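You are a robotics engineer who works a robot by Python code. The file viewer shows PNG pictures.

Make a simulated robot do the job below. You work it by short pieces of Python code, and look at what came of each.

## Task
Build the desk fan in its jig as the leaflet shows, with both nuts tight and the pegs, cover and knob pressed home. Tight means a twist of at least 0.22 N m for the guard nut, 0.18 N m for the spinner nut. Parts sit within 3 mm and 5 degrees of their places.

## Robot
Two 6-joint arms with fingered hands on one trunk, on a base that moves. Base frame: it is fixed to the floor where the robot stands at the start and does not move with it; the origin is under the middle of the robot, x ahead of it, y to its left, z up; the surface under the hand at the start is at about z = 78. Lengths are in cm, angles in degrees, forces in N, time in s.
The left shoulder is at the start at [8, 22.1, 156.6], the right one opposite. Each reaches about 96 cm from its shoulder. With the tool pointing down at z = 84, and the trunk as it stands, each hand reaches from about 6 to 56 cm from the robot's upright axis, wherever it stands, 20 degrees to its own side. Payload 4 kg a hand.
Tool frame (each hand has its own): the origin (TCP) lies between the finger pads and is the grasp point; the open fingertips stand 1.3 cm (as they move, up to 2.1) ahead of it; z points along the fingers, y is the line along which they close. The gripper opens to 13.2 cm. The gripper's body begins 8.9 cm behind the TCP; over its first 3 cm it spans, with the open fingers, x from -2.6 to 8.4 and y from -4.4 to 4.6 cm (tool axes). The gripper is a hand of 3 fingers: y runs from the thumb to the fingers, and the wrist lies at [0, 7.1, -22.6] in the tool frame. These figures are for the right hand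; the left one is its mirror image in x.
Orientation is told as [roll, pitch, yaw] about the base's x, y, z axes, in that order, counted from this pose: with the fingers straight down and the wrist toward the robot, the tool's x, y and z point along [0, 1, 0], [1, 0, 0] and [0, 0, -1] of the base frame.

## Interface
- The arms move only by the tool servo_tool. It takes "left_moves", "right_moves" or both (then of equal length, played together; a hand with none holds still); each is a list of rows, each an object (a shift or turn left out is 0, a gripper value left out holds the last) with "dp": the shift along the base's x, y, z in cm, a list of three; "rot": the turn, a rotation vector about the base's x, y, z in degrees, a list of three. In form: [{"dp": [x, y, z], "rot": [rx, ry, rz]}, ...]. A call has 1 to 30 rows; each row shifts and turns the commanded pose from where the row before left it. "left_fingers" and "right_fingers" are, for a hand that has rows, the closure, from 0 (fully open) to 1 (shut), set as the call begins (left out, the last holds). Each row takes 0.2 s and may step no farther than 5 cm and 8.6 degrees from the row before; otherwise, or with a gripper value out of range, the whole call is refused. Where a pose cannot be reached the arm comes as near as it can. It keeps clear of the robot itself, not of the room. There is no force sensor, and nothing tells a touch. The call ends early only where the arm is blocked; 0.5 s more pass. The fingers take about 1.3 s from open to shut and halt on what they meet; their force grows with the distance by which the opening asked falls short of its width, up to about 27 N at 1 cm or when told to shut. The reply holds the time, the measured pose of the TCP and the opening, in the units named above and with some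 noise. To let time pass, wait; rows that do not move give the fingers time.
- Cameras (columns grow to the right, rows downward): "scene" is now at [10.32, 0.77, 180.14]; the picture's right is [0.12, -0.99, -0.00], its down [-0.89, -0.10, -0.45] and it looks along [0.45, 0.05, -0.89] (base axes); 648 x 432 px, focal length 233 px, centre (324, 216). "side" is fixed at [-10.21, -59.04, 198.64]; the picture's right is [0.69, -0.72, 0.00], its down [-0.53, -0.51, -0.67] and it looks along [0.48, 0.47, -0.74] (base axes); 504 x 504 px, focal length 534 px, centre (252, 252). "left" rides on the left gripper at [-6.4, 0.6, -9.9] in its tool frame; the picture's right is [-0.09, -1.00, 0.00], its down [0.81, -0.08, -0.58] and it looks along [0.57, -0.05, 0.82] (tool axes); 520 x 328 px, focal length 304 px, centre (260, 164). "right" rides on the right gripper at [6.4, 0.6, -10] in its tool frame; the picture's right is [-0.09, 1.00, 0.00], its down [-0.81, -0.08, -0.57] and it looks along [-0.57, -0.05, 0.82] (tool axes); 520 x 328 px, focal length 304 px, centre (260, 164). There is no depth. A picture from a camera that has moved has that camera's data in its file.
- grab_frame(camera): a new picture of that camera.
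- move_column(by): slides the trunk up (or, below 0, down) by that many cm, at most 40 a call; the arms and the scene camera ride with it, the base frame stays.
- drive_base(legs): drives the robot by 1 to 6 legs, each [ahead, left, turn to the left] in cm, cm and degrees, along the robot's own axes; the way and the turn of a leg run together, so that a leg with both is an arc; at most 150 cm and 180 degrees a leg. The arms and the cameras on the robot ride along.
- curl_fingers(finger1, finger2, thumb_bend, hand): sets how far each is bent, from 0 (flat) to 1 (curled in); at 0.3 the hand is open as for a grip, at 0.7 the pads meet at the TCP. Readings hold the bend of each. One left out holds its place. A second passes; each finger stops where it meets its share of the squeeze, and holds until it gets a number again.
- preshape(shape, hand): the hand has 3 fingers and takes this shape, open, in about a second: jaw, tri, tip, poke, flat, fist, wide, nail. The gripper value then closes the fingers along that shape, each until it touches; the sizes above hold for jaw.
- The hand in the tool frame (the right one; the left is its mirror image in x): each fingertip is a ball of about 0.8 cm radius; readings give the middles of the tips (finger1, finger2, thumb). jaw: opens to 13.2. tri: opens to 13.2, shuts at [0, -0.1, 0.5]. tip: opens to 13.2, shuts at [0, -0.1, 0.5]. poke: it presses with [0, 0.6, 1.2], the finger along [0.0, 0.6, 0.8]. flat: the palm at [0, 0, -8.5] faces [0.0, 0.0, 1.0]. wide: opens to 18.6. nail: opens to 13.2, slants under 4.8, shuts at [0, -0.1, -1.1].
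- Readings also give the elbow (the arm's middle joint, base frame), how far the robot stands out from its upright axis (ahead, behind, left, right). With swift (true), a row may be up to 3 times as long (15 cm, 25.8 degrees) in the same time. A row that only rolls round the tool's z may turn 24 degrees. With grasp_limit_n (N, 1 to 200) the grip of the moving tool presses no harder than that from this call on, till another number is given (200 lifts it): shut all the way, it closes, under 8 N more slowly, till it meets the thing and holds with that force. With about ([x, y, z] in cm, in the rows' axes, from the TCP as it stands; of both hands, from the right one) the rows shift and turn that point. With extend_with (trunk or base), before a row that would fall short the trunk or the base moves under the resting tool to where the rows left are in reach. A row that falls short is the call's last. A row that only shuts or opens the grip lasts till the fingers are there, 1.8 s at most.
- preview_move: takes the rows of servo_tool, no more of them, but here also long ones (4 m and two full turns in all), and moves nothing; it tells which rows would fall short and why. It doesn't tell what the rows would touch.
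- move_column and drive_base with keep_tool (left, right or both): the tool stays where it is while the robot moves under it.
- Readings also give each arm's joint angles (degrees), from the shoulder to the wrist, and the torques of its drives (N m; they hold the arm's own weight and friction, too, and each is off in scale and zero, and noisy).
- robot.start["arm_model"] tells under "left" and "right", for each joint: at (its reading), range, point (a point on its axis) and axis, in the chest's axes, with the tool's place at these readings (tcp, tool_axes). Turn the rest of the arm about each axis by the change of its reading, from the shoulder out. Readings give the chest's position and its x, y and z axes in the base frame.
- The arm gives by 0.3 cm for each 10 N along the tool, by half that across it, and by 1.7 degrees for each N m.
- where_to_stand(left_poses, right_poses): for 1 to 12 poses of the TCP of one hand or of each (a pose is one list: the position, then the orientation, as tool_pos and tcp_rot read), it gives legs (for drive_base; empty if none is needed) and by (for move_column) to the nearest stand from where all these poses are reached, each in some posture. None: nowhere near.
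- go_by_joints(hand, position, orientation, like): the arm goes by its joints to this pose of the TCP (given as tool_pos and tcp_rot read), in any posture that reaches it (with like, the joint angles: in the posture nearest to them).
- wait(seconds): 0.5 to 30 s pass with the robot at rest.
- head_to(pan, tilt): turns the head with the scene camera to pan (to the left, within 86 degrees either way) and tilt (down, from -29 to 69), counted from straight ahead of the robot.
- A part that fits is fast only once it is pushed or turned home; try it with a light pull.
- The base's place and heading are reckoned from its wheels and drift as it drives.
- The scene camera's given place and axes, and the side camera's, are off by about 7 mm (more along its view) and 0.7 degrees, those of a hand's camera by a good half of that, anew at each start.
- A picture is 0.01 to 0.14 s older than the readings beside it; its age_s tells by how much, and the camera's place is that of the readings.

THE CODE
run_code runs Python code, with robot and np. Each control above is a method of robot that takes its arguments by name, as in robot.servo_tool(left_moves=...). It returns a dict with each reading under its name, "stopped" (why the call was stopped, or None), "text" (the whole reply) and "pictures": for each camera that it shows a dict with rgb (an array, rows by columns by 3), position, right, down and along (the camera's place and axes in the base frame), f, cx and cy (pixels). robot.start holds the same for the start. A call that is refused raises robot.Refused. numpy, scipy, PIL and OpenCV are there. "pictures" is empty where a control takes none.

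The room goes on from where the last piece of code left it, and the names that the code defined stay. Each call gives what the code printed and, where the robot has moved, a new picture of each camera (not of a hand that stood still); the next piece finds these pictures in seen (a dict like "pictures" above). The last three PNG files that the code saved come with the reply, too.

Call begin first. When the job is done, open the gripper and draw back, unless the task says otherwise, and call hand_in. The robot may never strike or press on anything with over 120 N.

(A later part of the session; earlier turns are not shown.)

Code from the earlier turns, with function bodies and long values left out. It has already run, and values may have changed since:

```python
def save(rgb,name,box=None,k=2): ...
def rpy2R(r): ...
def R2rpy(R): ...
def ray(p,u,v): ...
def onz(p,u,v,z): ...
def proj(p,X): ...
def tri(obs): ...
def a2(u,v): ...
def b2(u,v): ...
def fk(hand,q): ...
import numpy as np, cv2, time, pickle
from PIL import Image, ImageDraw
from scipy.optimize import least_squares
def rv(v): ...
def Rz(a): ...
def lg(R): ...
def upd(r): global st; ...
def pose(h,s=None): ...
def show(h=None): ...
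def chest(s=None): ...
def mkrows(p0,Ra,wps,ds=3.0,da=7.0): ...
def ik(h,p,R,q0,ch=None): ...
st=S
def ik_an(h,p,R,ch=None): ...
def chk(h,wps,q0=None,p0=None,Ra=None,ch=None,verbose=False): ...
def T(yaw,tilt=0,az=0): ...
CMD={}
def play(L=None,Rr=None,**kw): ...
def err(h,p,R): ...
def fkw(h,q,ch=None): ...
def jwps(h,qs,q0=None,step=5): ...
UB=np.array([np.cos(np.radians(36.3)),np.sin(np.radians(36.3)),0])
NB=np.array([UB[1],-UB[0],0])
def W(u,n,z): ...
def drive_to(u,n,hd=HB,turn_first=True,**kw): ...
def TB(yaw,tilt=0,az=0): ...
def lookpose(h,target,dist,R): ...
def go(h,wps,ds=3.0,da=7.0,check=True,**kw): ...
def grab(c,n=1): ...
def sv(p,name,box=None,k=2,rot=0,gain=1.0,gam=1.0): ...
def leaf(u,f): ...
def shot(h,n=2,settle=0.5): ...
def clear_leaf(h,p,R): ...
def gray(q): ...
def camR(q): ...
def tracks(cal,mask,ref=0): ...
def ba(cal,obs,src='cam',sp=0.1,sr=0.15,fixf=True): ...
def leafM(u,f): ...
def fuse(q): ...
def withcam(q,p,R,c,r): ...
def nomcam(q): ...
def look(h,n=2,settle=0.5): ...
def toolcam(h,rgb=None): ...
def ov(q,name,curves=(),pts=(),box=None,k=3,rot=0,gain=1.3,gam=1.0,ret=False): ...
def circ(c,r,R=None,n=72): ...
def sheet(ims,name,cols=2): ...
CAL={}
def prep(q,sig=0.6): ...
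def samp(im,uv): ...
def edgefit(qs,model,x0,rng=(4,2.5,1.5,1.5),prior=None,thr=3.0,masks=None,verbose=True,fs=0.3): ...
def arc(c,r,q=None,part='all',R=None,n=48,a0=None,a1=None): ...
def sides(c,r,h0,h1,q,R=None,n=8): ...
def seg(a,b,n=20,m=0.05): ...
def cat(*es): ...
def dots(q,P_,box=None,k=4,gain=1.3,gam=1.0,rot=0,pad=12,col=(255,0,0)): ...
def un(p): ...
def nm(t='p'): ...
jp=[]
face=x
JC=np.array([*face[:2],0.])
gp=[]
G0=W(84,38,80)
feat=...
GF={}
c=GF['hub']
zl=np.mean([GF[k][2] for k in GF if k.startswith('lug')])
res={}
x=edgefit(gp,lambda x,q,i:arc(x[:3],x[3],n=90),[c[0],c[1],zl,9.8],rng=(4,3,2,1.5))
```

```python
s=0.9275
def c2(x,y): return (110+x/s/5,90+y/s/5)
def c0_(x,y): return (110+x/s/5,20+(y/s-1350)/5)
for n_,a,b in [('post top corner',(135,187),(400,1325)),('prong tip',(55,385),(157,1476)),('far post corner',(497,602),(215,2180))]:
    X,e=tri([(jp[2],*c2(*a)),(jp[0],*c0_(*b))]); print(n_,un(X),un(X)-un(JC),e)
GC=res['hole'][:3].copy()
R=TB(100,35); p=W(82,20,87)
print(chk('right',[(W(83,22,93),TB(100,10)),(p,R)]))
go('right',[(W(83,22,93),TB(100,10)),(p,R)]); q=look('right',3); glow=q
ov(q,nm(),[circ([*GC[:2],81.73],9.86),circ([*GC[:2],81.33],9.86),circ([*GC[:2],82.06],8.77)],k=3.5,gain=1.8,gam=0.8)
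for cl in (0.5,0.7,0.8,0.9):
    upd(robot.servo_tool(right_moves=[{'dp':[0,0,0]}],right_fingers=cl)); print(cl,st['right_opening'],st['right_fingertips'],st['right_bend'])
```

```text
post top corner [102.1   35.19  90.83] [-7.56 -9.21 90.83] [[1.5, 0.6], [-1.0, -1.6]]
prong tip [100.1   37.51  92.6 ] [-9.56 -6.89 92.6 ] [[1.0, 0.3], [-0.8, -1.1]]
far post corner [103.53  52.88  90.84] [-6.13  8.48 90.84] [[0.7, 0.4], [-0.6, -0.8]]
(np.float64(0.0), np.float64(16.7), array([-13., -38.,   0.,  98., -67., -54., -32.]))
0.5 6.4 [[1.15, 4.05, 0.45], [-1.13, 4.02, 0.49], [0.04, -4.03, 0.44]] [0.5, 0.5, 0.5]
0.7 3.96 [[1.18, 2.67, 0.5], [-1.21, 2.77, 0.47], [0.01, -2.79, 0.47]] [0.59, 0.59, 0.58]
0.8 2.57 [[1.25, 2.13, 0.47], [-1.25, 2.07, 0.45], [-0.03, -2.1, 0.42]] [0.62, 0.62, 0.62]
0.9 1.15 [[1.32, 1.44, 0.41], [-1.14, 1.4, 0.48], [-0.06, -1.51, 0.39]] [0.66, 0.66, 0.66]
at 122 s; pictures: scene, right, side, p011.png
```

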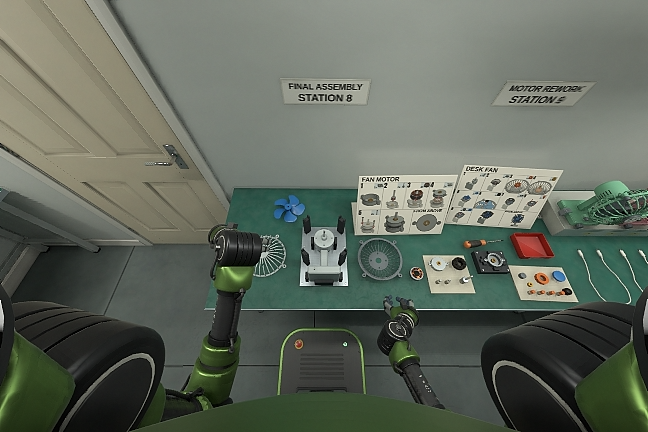

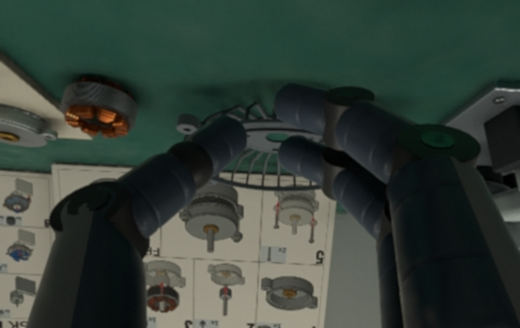

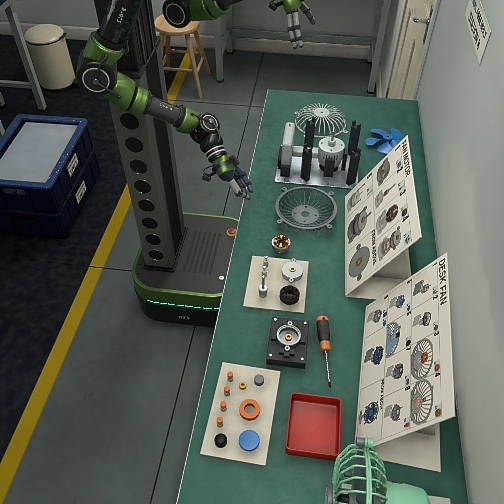

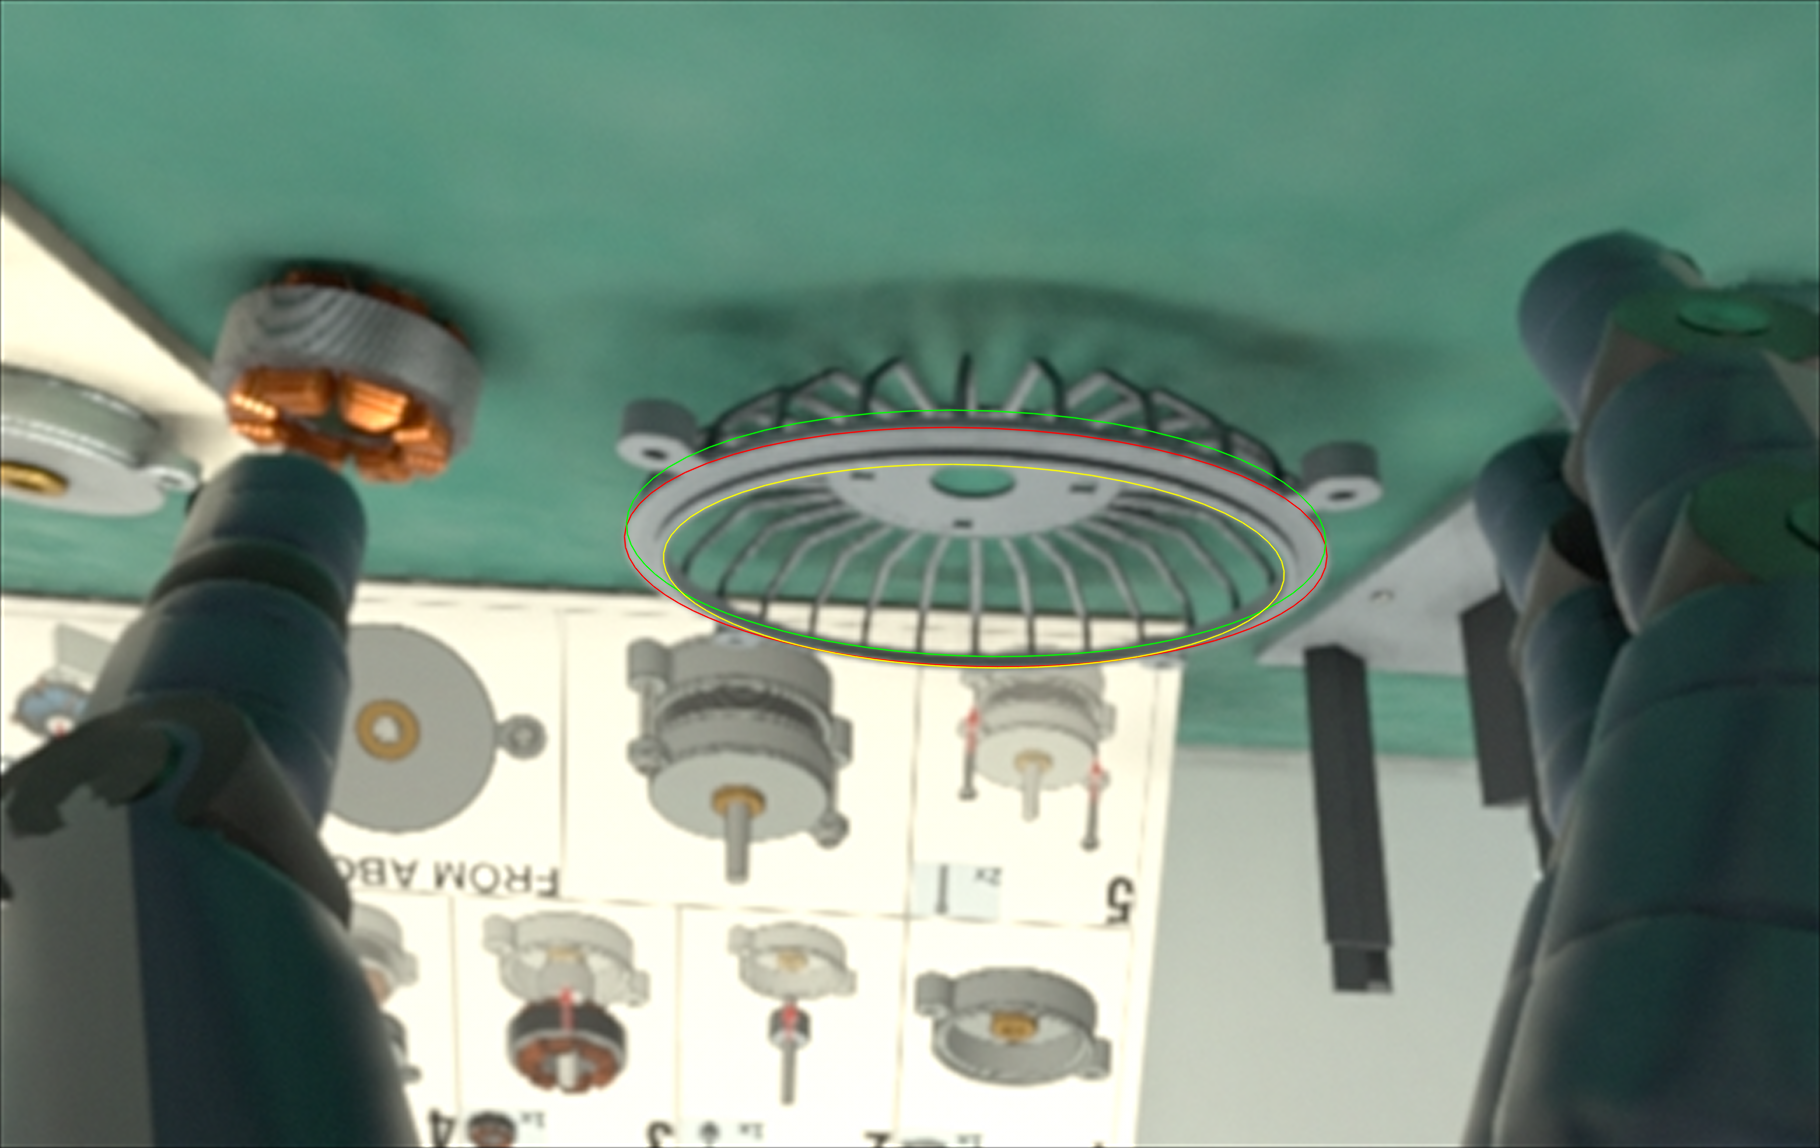

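```python
lib11=r'''
def grip(h,cl,n=1,**kw):
    r=upd(robot.servo_tool(**{h+'_moves':[{'dp':[0,0,0]}]*n,h+'_fingers':float(cl)},**kw))
    print('grip',round(cl,3),'open',st[h+'_opening'],st[h+'_fingertips'],st[h+'_bend']); return r
def rel(h,dp=(0,0,0),rot=(0,0,0),n=1,**kw):
    rows=[{'dp':(np.asarray(dp,float)/n).tolist(),'rot':(np.asarray(rot,float)/n).tolist()} for _ in range(n)]
    r=play(L=rows,**kw) if h=='left' else play(Rr=rows,**kw)
    for l in r['text'].split('\n'):
        if 'reach' in l or 'block' in l: print(l)
    return r
def bv(du,dn,dz): return UB*du+NB*dn+np.array([0,0,dz])
def ub(v): return np.array([v@UB,v@NB,v[2]])
'''
exec(lib11)
Rg=TB(91.3)
go('right',[(W(83,24,94),TB(100,10)),(np.array([*GC[:2],91]),Rg)])
upd(robot.preshape(shape='wide',hand='right')); print(st['right_opening'],st['right_fingertips'],st['right_bend'])
for cl in (0.15,0.22,0.33): grip('right',cl)
q=look('right',2)
ov(q,nm(),[circ([*GC[:2],81.73],9.86),circ([*GC[:2],82.06],8.77)],k=3,gain=1.6,gam=0.8)
```

```text
18.61 [[1.19, 9.98, -1.05], [-1.21, 10.02, -1.01], [0.05, -10.07, -1.23]] [0.04, 0.04, 0.18]
grip 0.15 open 15.92 [[1.19, 8.62, -0.3], [-1.16, 8.7, -0.27], [-0.02, -8.79, -0.42]] [0.18, 0.18, 0.32]
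grip 0.22 open 13.94 [[1.18, 7.96, 0.22], [-1.24, 8.03, 0.18], [0.1, -8.16, 0.07]] [0.24, 0.24, 0.27]
grip 0.33 open 12.29 [[1.22, 6.71, 0.56], [-1.25, 6.68, 0.66], [0.0, -6.73, 0.49]] [0.34, 0.34, 0.33]
at 131 s; pictures: scene, right, side, p012.png
```

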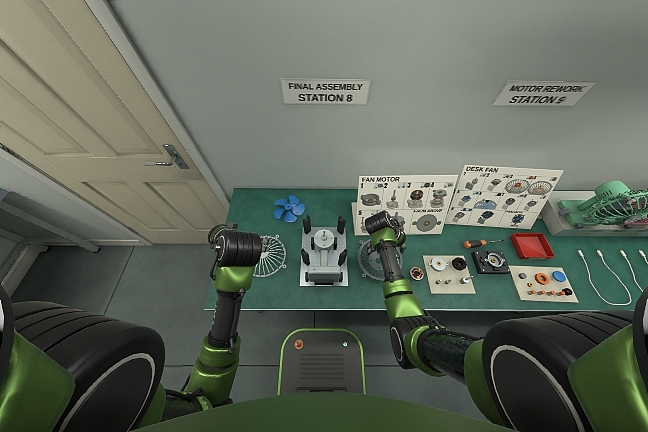

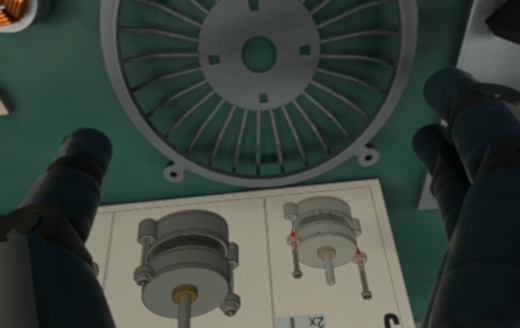

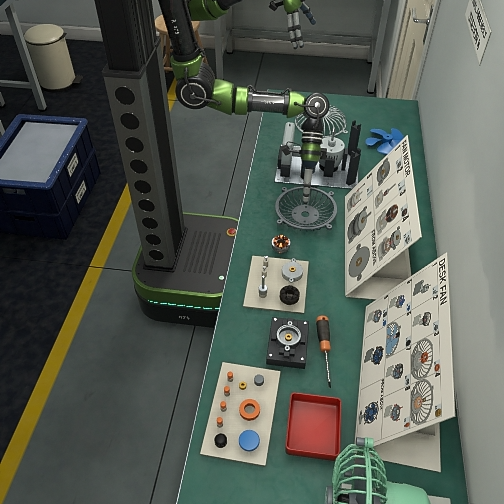

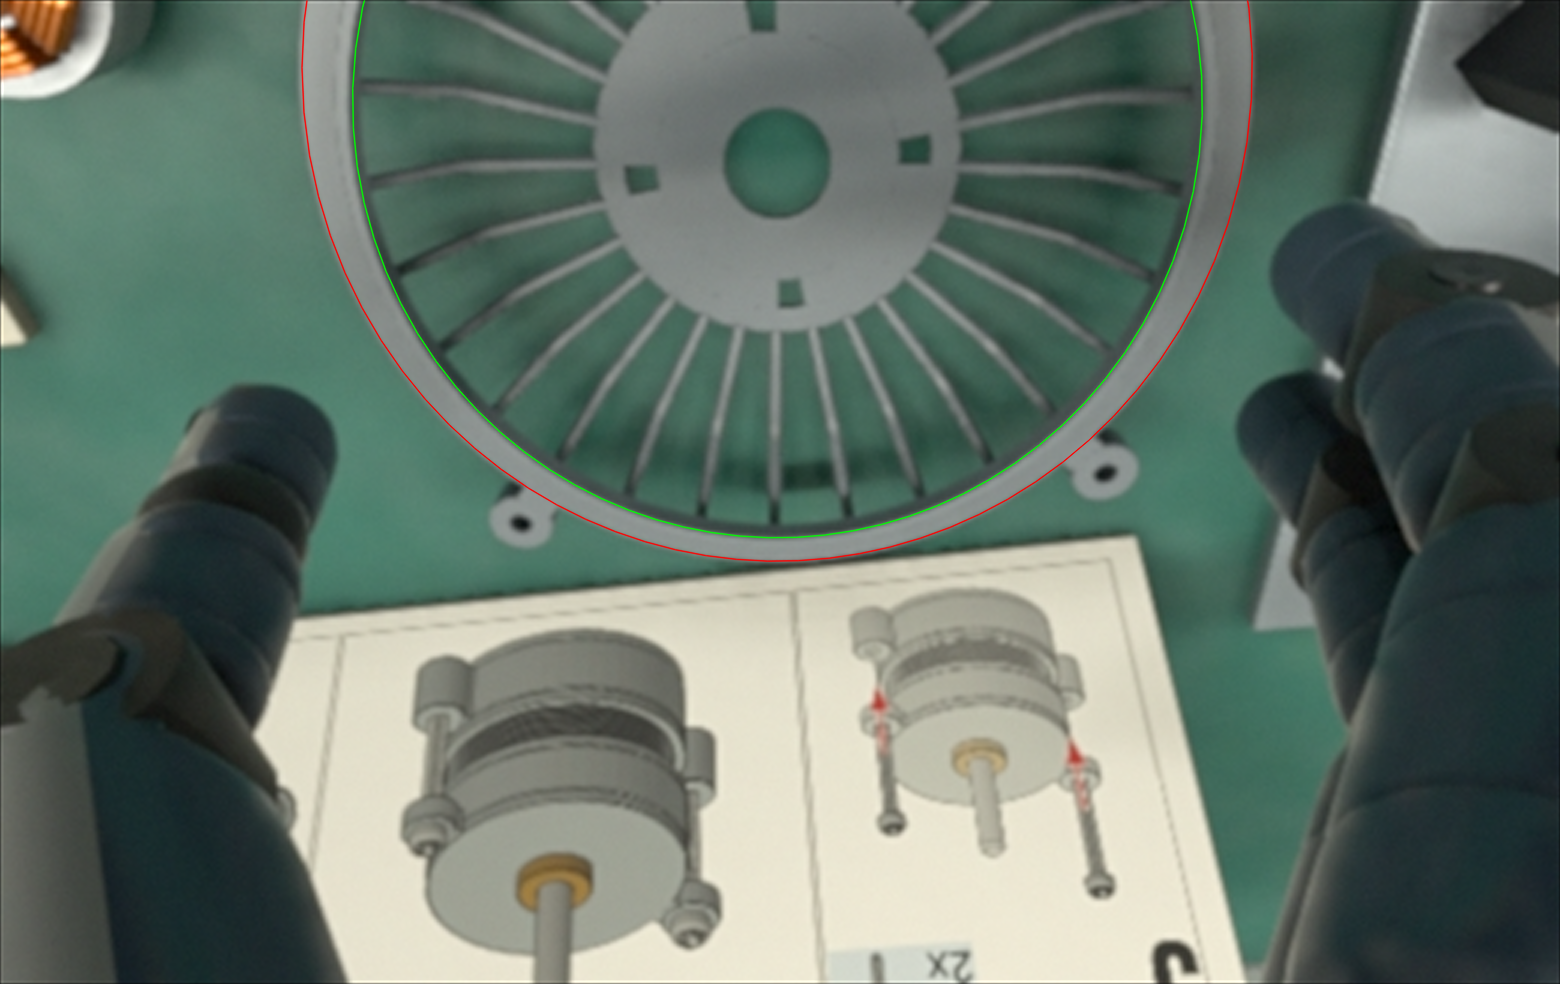

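```python
go('right',[(np.array([*GC[:2],84.5]),Rg)],ds=2.5)
upd(robot.wait(seconds=0.5))
go('right',[(np.array([*GC[:2],81.9]),Rg)],ds=1)
q=look('right',2); print(un(q['tp'])-un(GC),q['tp'],lg(q['tR']@Rg.T))
a=ov(q,'',[circ([*GC[:2],81.73],9.86),circ([*GC[:2],82.06],8.77)],k=2.5,gain=1.6,gam=0.8,ret=True)
grip('right',0.27); grip('right',0.19,n=4)
q=look('right',2); print(st['right_opening'],st['right_fingertips'])
sheet([a,ov(q,'',[circ([*GC[:2],81.73],9.86),circ([*GC[:2],82.06],8.77)],k=2.5,gain=1.6,gam=0.8,ret=True)],nm(),1)
```

```text
[-0.    0.25  3.37] [91.16 18.75 81.85] [ 0.1  -0.06 -0.09]
grip 0.27 open 13.52 [[1.19, 7.61, 0.43], [-1.23, 7.63, 0.47], [-0.03, -7.7, 0.27]] [0.28, 0.28, 0.31]
grip 0.19 open 14.84 [[1.26, 7.99, 0.1], [-1.14, 7.96, 0.31], [-0.02, -8.01, 0.07]] [0.25, 0.25, 0.32]
15.14 [[1.26, 7.99, 0.1], [-1.14, 7.96, 0.31], [-0.08, -8.04, -0.05]]
at 137 s; pictures: scene, right, side, p013.png
```

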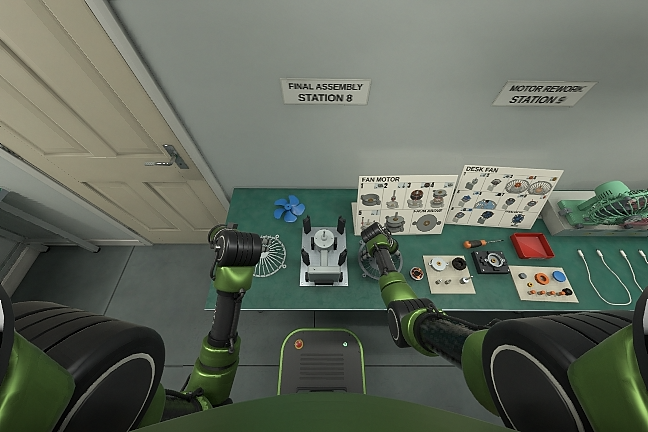

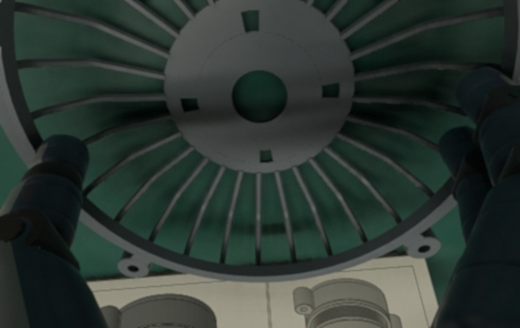

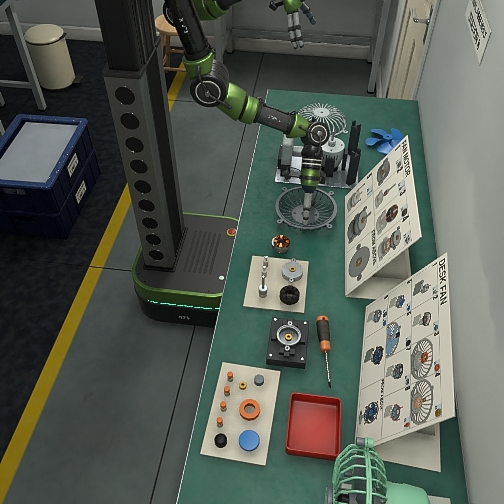

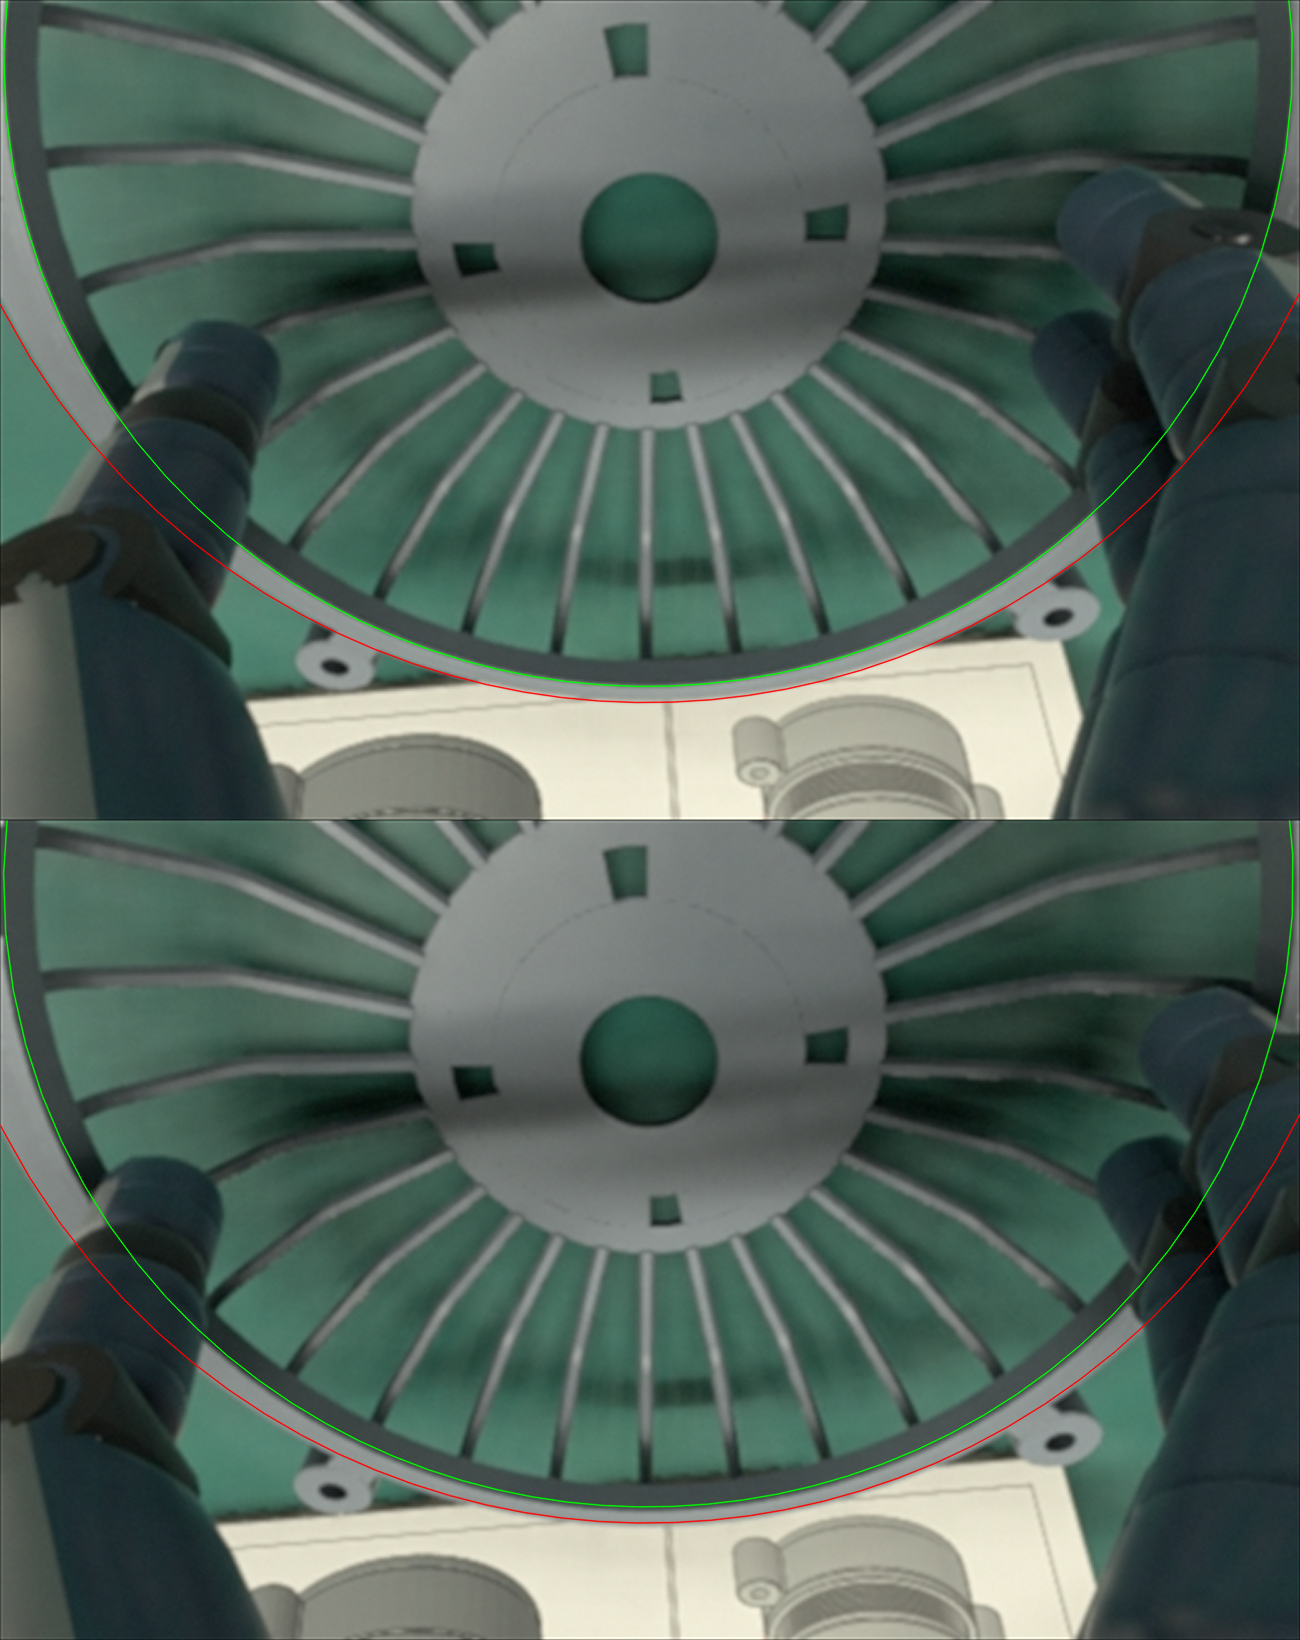

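```python
lib12=r'''
ROWLOG=[]
_play0=play
def play(L=None,Rr=None,**kw):
    r=_play0(L,Rr,**kw)
    for h,rows in (('left',L),('right',Rr)):
        if rows is None: continue
        if h in CMD:
            p,R=CMD[h]
            for w in rows: p=p+w.get('dp',[0,0,0]); R=rv(w.get('rot',[0,0,0]))@R
            CMD[h]=(p,R)
        if h not in CMD or r.get('stopped') or 'out of reach' in r['text']: CMD[h]=pose(h)
        ROWLOG.append((h,CMD[h],pose(h)))
    return r
def cerr(h):
    p,R=pose(h); return np.r_[ub(p-CMD[h][0]),ub(lg(R@CMD[h][1].T))]
def sync(h=None):
    for k in ([h] if h else ['left','right']): CMD[k]=pose(k)
def poseR(x): return rv([x[3],x[4],0])@Rz(x[5])
def mrear(x,q,i):
    # origin: hub plate top centre, z up, slots along local axes
    R=poseR(x); c=np.array(x[:3]); up=R[:,2]
    es=[arc(c,1.32,R=R,n=40),arc(c,4.43,R=R,n=84),arc(c+up*3.60,8.77,R=R,n=120)]
    for a in (45,135,225,315):
        l=c+R@[10.95*np.cos(np.radians(a)),10.95*np.sin(np.radians(a)),3.28]
        es+=[arc(l,0.26,R=R,n=12),arc(l,0.83,R=R,n=16,a0=a-100,a1=a+100)]
    for a in (0,90,180,270):
        Ra=R@Rz(a)
        for s_ in(-1,1): es.append(seg(c+Ra@[3.05,s_*.29,0],c+Ra@[3.75,s_*.36,0],6,0.2))
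    return cat(*es)
def intool(q):
    t=toolcam(q['h'],q['rgb']); return t
FL=rv([180,0,0])
def ucam(q):
    """camera in the 'upright tool frame': x=tool x, y=-tool y, z=-tool z"""
    return withcam({'f':304.5,'cx':260.,'cy':164.,'rgb':q['rgb'],'h':q['h']},np.zeros(3),FL,*CAL[q['h']])
'''
exec(lib12); sync()
mW=np.ones((328,520),np.uint8)*255
cv2.fillPoly(mW,[np.array([[0,195],[35,135],[65,128],[95,140],[85,240],[115,328],[0,328]]),np.array([[450,65],[490,58],[520,70],[520,328],[425,328],[450,200],[432,140]])],0)
u0=ucam(q); x0=edgefit([u0],mrear,[0.25,0,-3.4,0,0,0],rng=(5,3,2,1.5),masks=[mW]); print(x0)
rel('right',[0,0,1.2],n=3)
q=look('right',2,1.0); u1=ucam(q); x1=edgefit([u1],mrear,x0,rng=(5,3,2,1.5),masks=[mW]); print(x1, st['right_fingertips'],cerr('right'))
Image.fromarray(dots(u1,mrear(x1,u1,0)[0],k=3,gain=1.8)).save(nm())
```

```text
n [270] mad 0.14 [ 0.22  0.01 -3.31  0.02  0.13  0.18]
n [80] mad 0.45 [ 0.29 -0.1  -3.32  0.46 -0.34 -0.23] [[1.13, 8.63, -0.25], [-1.17, 8.39, 0.1], [-0.01, -7.42, 0.34]] [0.06 0.1  0.08 0.   0.   0.  ]
at 139 s; pictures: scene, right, side, p014.png
```

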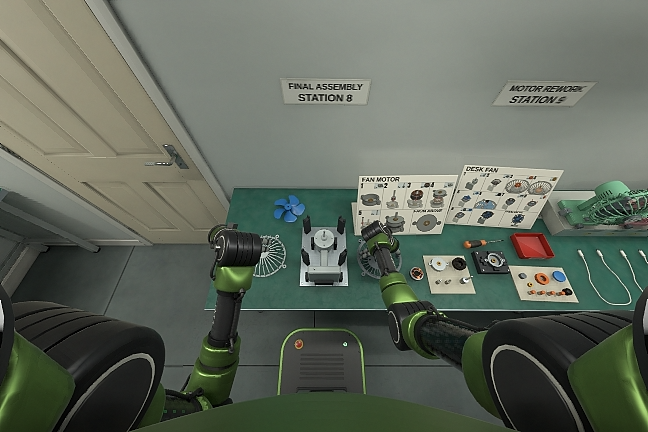

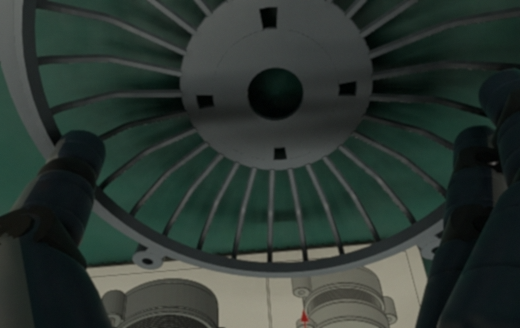

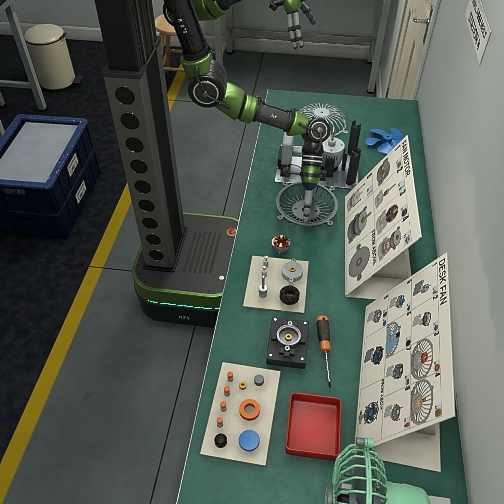

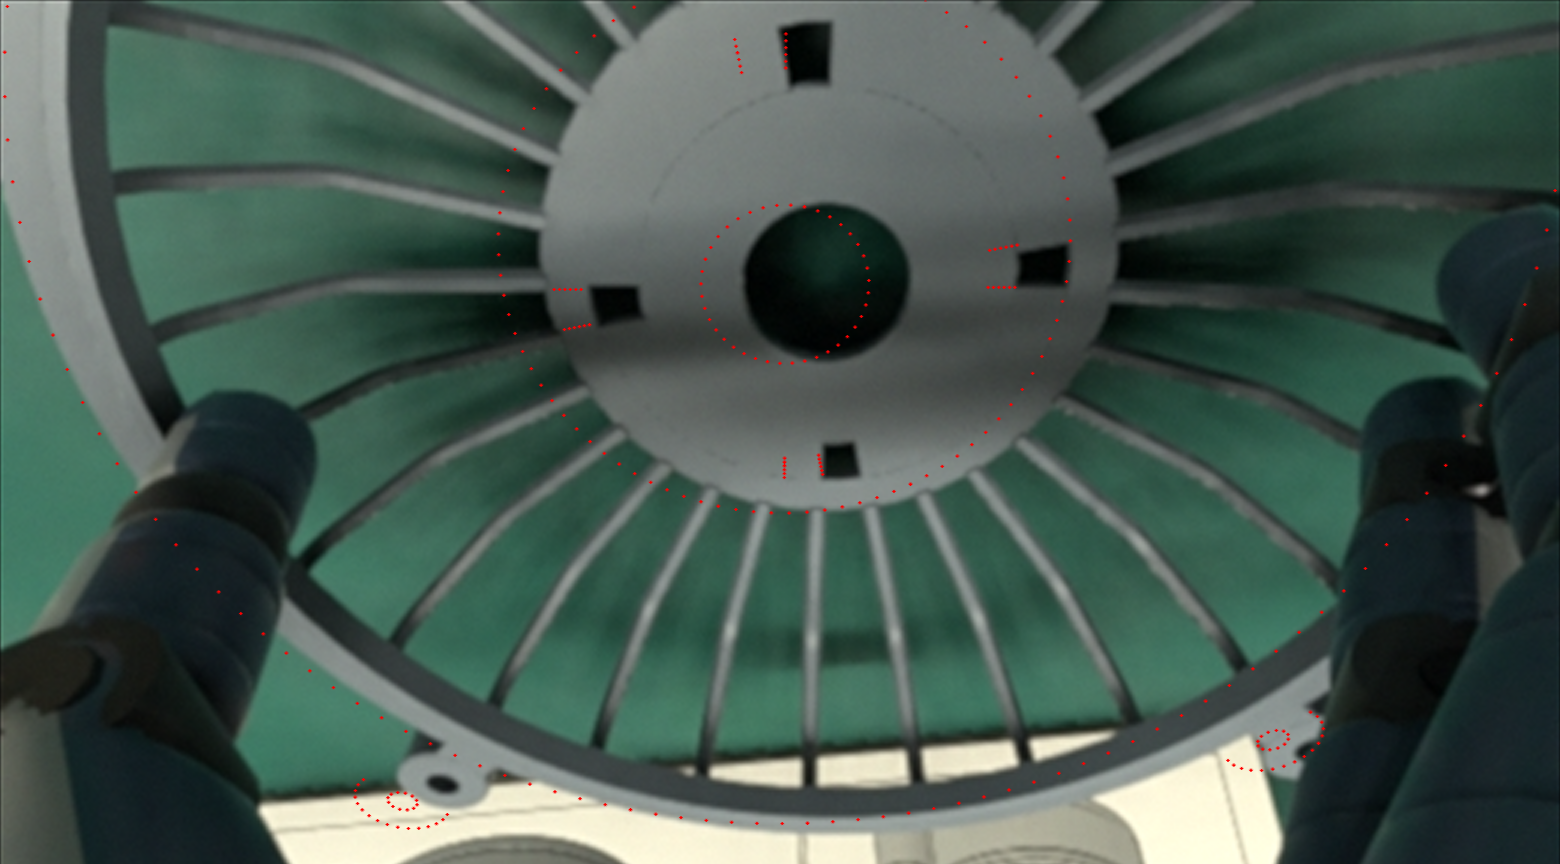

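```python
def fmask(q,grow=0):
    """mask off the fingers using the tip readings"""
    t=toolcam(q['h']); m=np.ones((328,520),np.uint8)*255
    for k,tp in enumerate(q['tips']):
        sg=-1 if k==2 else 1; yy=abs(tp[1])
        j=np.array([tp[0],sg*(4.0+0.27*yy),-4.3]); b=np.array([tp[0],sg*3.6,-9])
        for a,c,ra,rc in ((tp,j,0.95,1.35),(j,b,1.35,1.5)):
            for s_ in np.linspace(0,1,25):
                X=a+(c-a)*s_; d=(X-t['position'])@t['along']
                if d>2: uv=proj(t,X); cv2.circle(m,(int(uv[0]),int(uv[1])),int((ra+(rc-ra)*s_)*304.5/d*np.sqrt(1+((uv[0]-260)/304.5)**2*0.6)+grow),0,-1)
    return m
x1=edgefit([u1],mrear,[0.25,-0.7,-3.4,0,0,0],rng=(6,4,3,2,1.5),masks=[fmask(q)]); print(x1)
for i in range(3):
    q=look('right',2,2.0); u1=ucam(q); x1=edgefit([u1],mrear,x1,rng=(6,4,3,2,1.5),masks=[fmask(q)]); print(x1, st['right_fingertips'],st['right_opening'])
u1m=dict(u1); u1m['rgb']=u1['rgb']*(0.6+0.4*(fmask(q)>0))[...,None]
Image.fromarray(dots(u1m,mrear(x1,u1,0)[0],k=2.5,gain=1.8)).save(nm())
```

```text
n [235] mad 0.18 [ 0.29 -0.74 -3.26 -2.09 -1.5   0.29]
n [42] mad 0.26 [ 0.31 -0.65 -3.18 -0.66 -2.17 -1.53] [[1.2, 8.22, 0.03], [-1.19, 8.35, -0.08], [0.05, -8.52, -0.25]] 15.48
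n [62] mad 0.45 [ 0.23 -0.34 -2.66 -0.49 -6.2  -0.82] [[1.2, 8.22, 0.03], [-1.19, 8.35, -0.08], [-0.05, -8.4, -0.05]] 15.18
n [63] mad 0.38 [ 0.18 -0.22 -2.57 -0.71 -8.33  0.65] [[1.2, 8.22, 0.03], [-1.19, 8.35, -0.08], [-0.05, -8.4, -0.05]] 15.18
at 147 s; pictures: scene, right, side, p015.png
```

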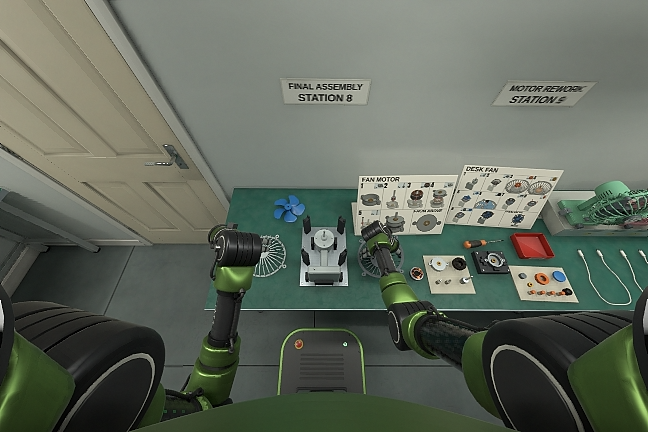

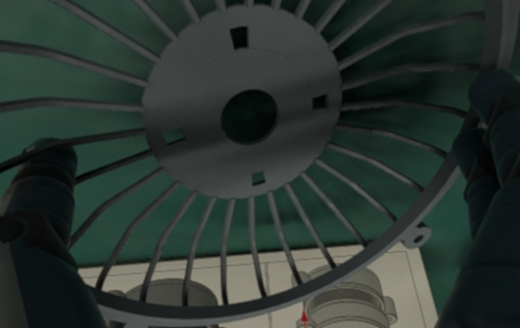

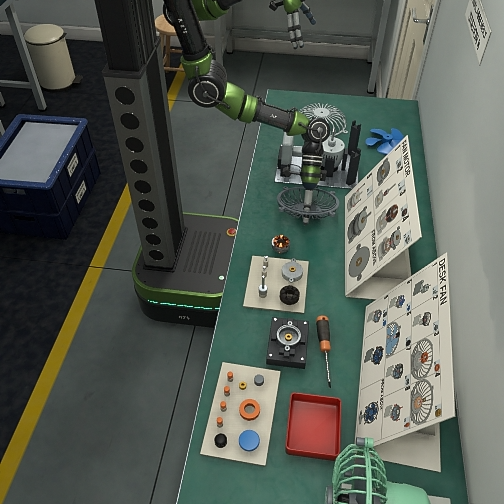

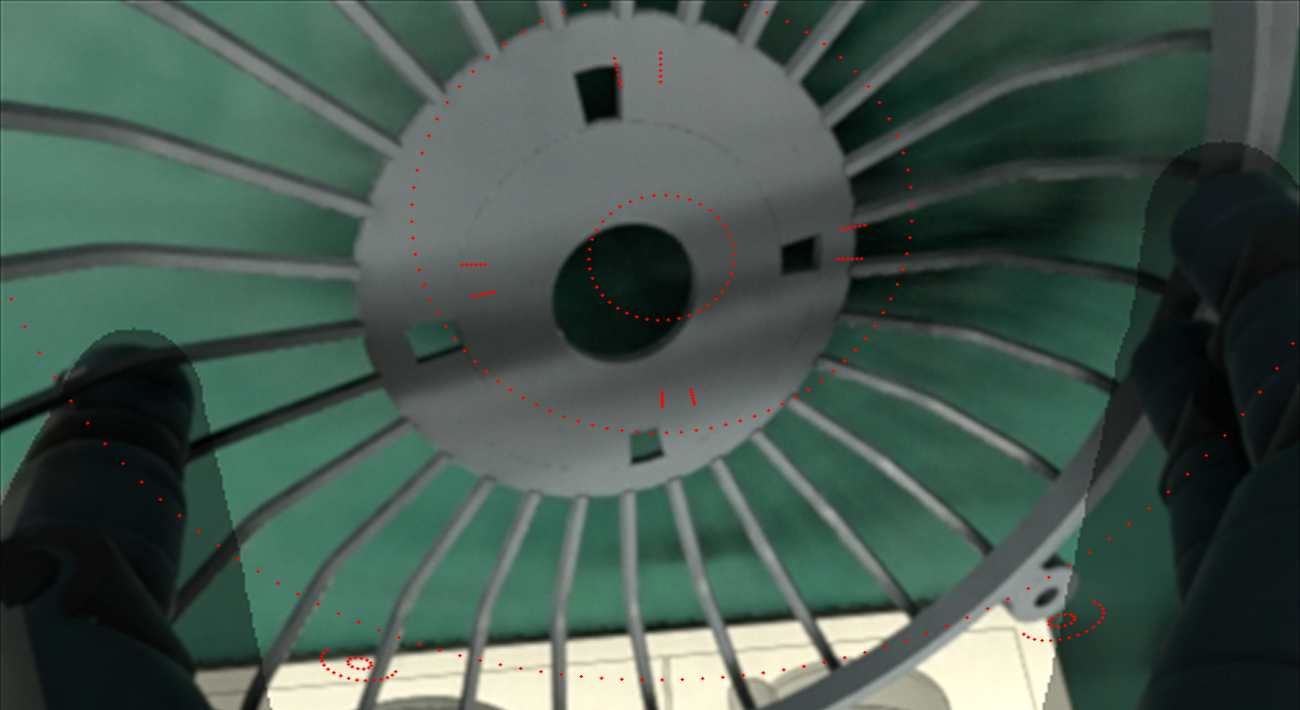

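```python
def pnp(q,P3,uv,x0):
    P3=np.array(P3,float);uv=np.array(uv,float)
    s=least_squares(lambda x:(proj(q,x[:3]+P3@poseR(x).T)-uv).ravel(),x0); return s.x,np.round(s.fun,1)
P3=[[0,0,0],[3.38,0,0],[0,-3.38,0],[-3.38,0,0],[0,3.38,0],[-7.74,-7.74,3.28]]
x,e=pnp(u1,P3,[(249,117),(239,38),(320,102),(258,179),(174,136),(418,238)],[0,0,-3,10,0,0]); print(x,e)
x1=edgefit([u1],mrear,x,rng=(4,3,2,1.5),masks=[fmask(q)]); print(x1)
Rw=q['tR']@FL; cw=q['tp']+Rw@x1[:3]; print(un(cw),un(GC))
Rgw=Rw@poseR(x1)
for r_,h_ in ((4.4,-0.35),(7.8,0.7),(9.86,2.9)):
    pts=circ(cw+Rgw[:,2]*h_,r_,Rgw); print(r_,pts[:,2].min(),pts[:,2].max())
for t in q['tips']: l=poseR(x1).T@(FL@t-x1[:3]); print(l,np.hypot(*l[:2]))
Image.fromarray(dots(u1,mrear(x1,u1,0)[0],k=2.5,gain=2.2,gam=0.8,box=(0,0,520,328))).save(nm())
sv(grab('side',2),nm(),(255,140,365,245),10,gain=1.3)
```

```text
[-0.1   0.47 -1.95 17.25  1.02  0.1 ] [ 0.9  1.   0.1 -0.2 -0.6 -0.1  0.1 -0.6 -0.5 -0.3  0.2  0. ]
n [228] mad 0.19 [-0.05  0.43 -1.78 17.03 -0.17 -0.02]
[84.16 39.03 81.35] [84.57 38.61 78.48]
4.4 79.7318049484609 82.29436678487883
7.8 79.74621108840003 84.28893434386819
9.86 81.25097777167446 86.99344588692011
[ 1.27 -7.76  4.21] 7.860596469468914
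[-1.12 -7.85  4.36] 7.929940653836605
[ 0.    8.16 -0.58] 8.15637043221331
at 147 s; pictures: p016.png, p017.png
```

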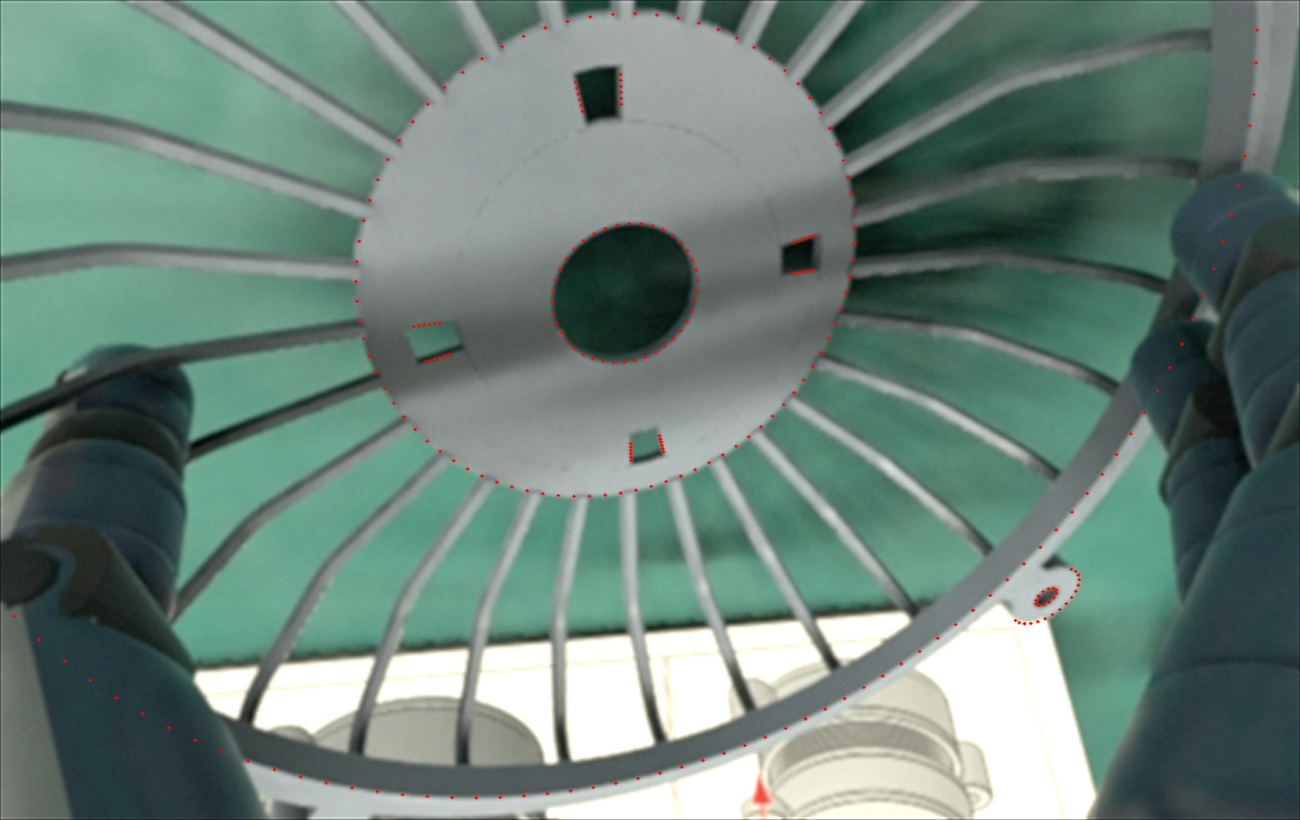

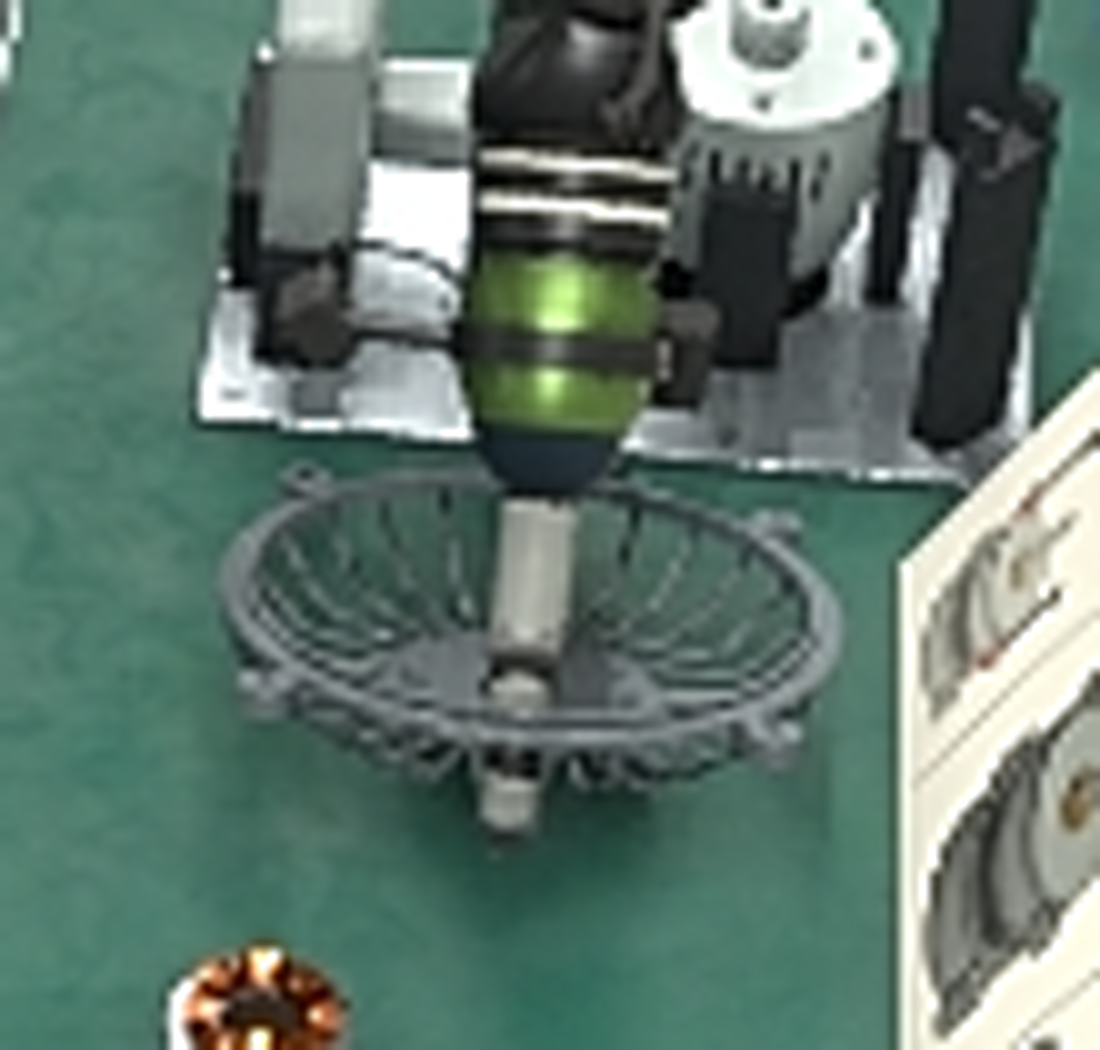

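```python
def gstate(x,h='right',rng=(6,4,3,2,1.5),settle=0.5):
    q=look(h,2,settle); u=ucam(q); x=edgefit([u],mrear,x,rng=rng,masks=[fmask(q)])
    Rw=q['tR']@FL; cw=q['tp']+Rw@x[:3]; Rgw=Rw@poseR(x)
    low=min(circ(cw+Rgw[:,2]*h_,r_,Rgw)[:,2].min() for r_,h_ in ((4.4,-0.35),(7.8,0.7)))
    print('inhand',x,'world',un(cw),'tilt',np.round(np.degrees(np.arccos(Rgw[2,2])),1),'low',round(low,2),'thumb',poseR(x).T@(FL@q['tips'][2]-x[:3]),'tcp z',round(q['tp'][2],2))
    return x,q,u
for i in range(4):
    rel('right',[0,0,-0.6],n=2)
    x1,q,u1=gstate(x1)
Image.fromarray(dots(u1,mrear(x1,u1,0)[0],k=2.5,gain=2.2,gam=0.8,box=(0,0,520,328))).save(nm())
```

```text
n [232] mad 0.19 inhand [-0.05  0.53 -1.89 17.97 -0.11 -0.12] world [84.1  38.87 80.59] tilt 17.8 low 78.87 thumb [ 0.04  8.21 -0.45] tcp z 82.49
n [222] mad 0.21 inhand [-0.06  0.36 -1.61 15.92 -0.14 -0.15] world [84.15 38.94 80.17] tilt 15.8 low 78.63 thumb [ 0.09  8.15 -0.52] tcp z 81.78
n [216] mad 0.19 inhand [-0.    0.38 -1.47 15.06 -0.29  0.12] world [84.04 39.04 79.97] tilt 14.4 low 78.54 thumb [ 0.01  8.33 -0.47] tcp z 81.45
n [219] mad 0.18 inhand [ 0.01  0.39 -1.45 15.17 -0.51  0.18] world [84.02 39.06 79.86] tilt 13.4 low 78.5 thumb [ 0.03  8.25 -0.55] tcp z 81.32
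at 153 s; pictures: scene, right, side, p018.png
```

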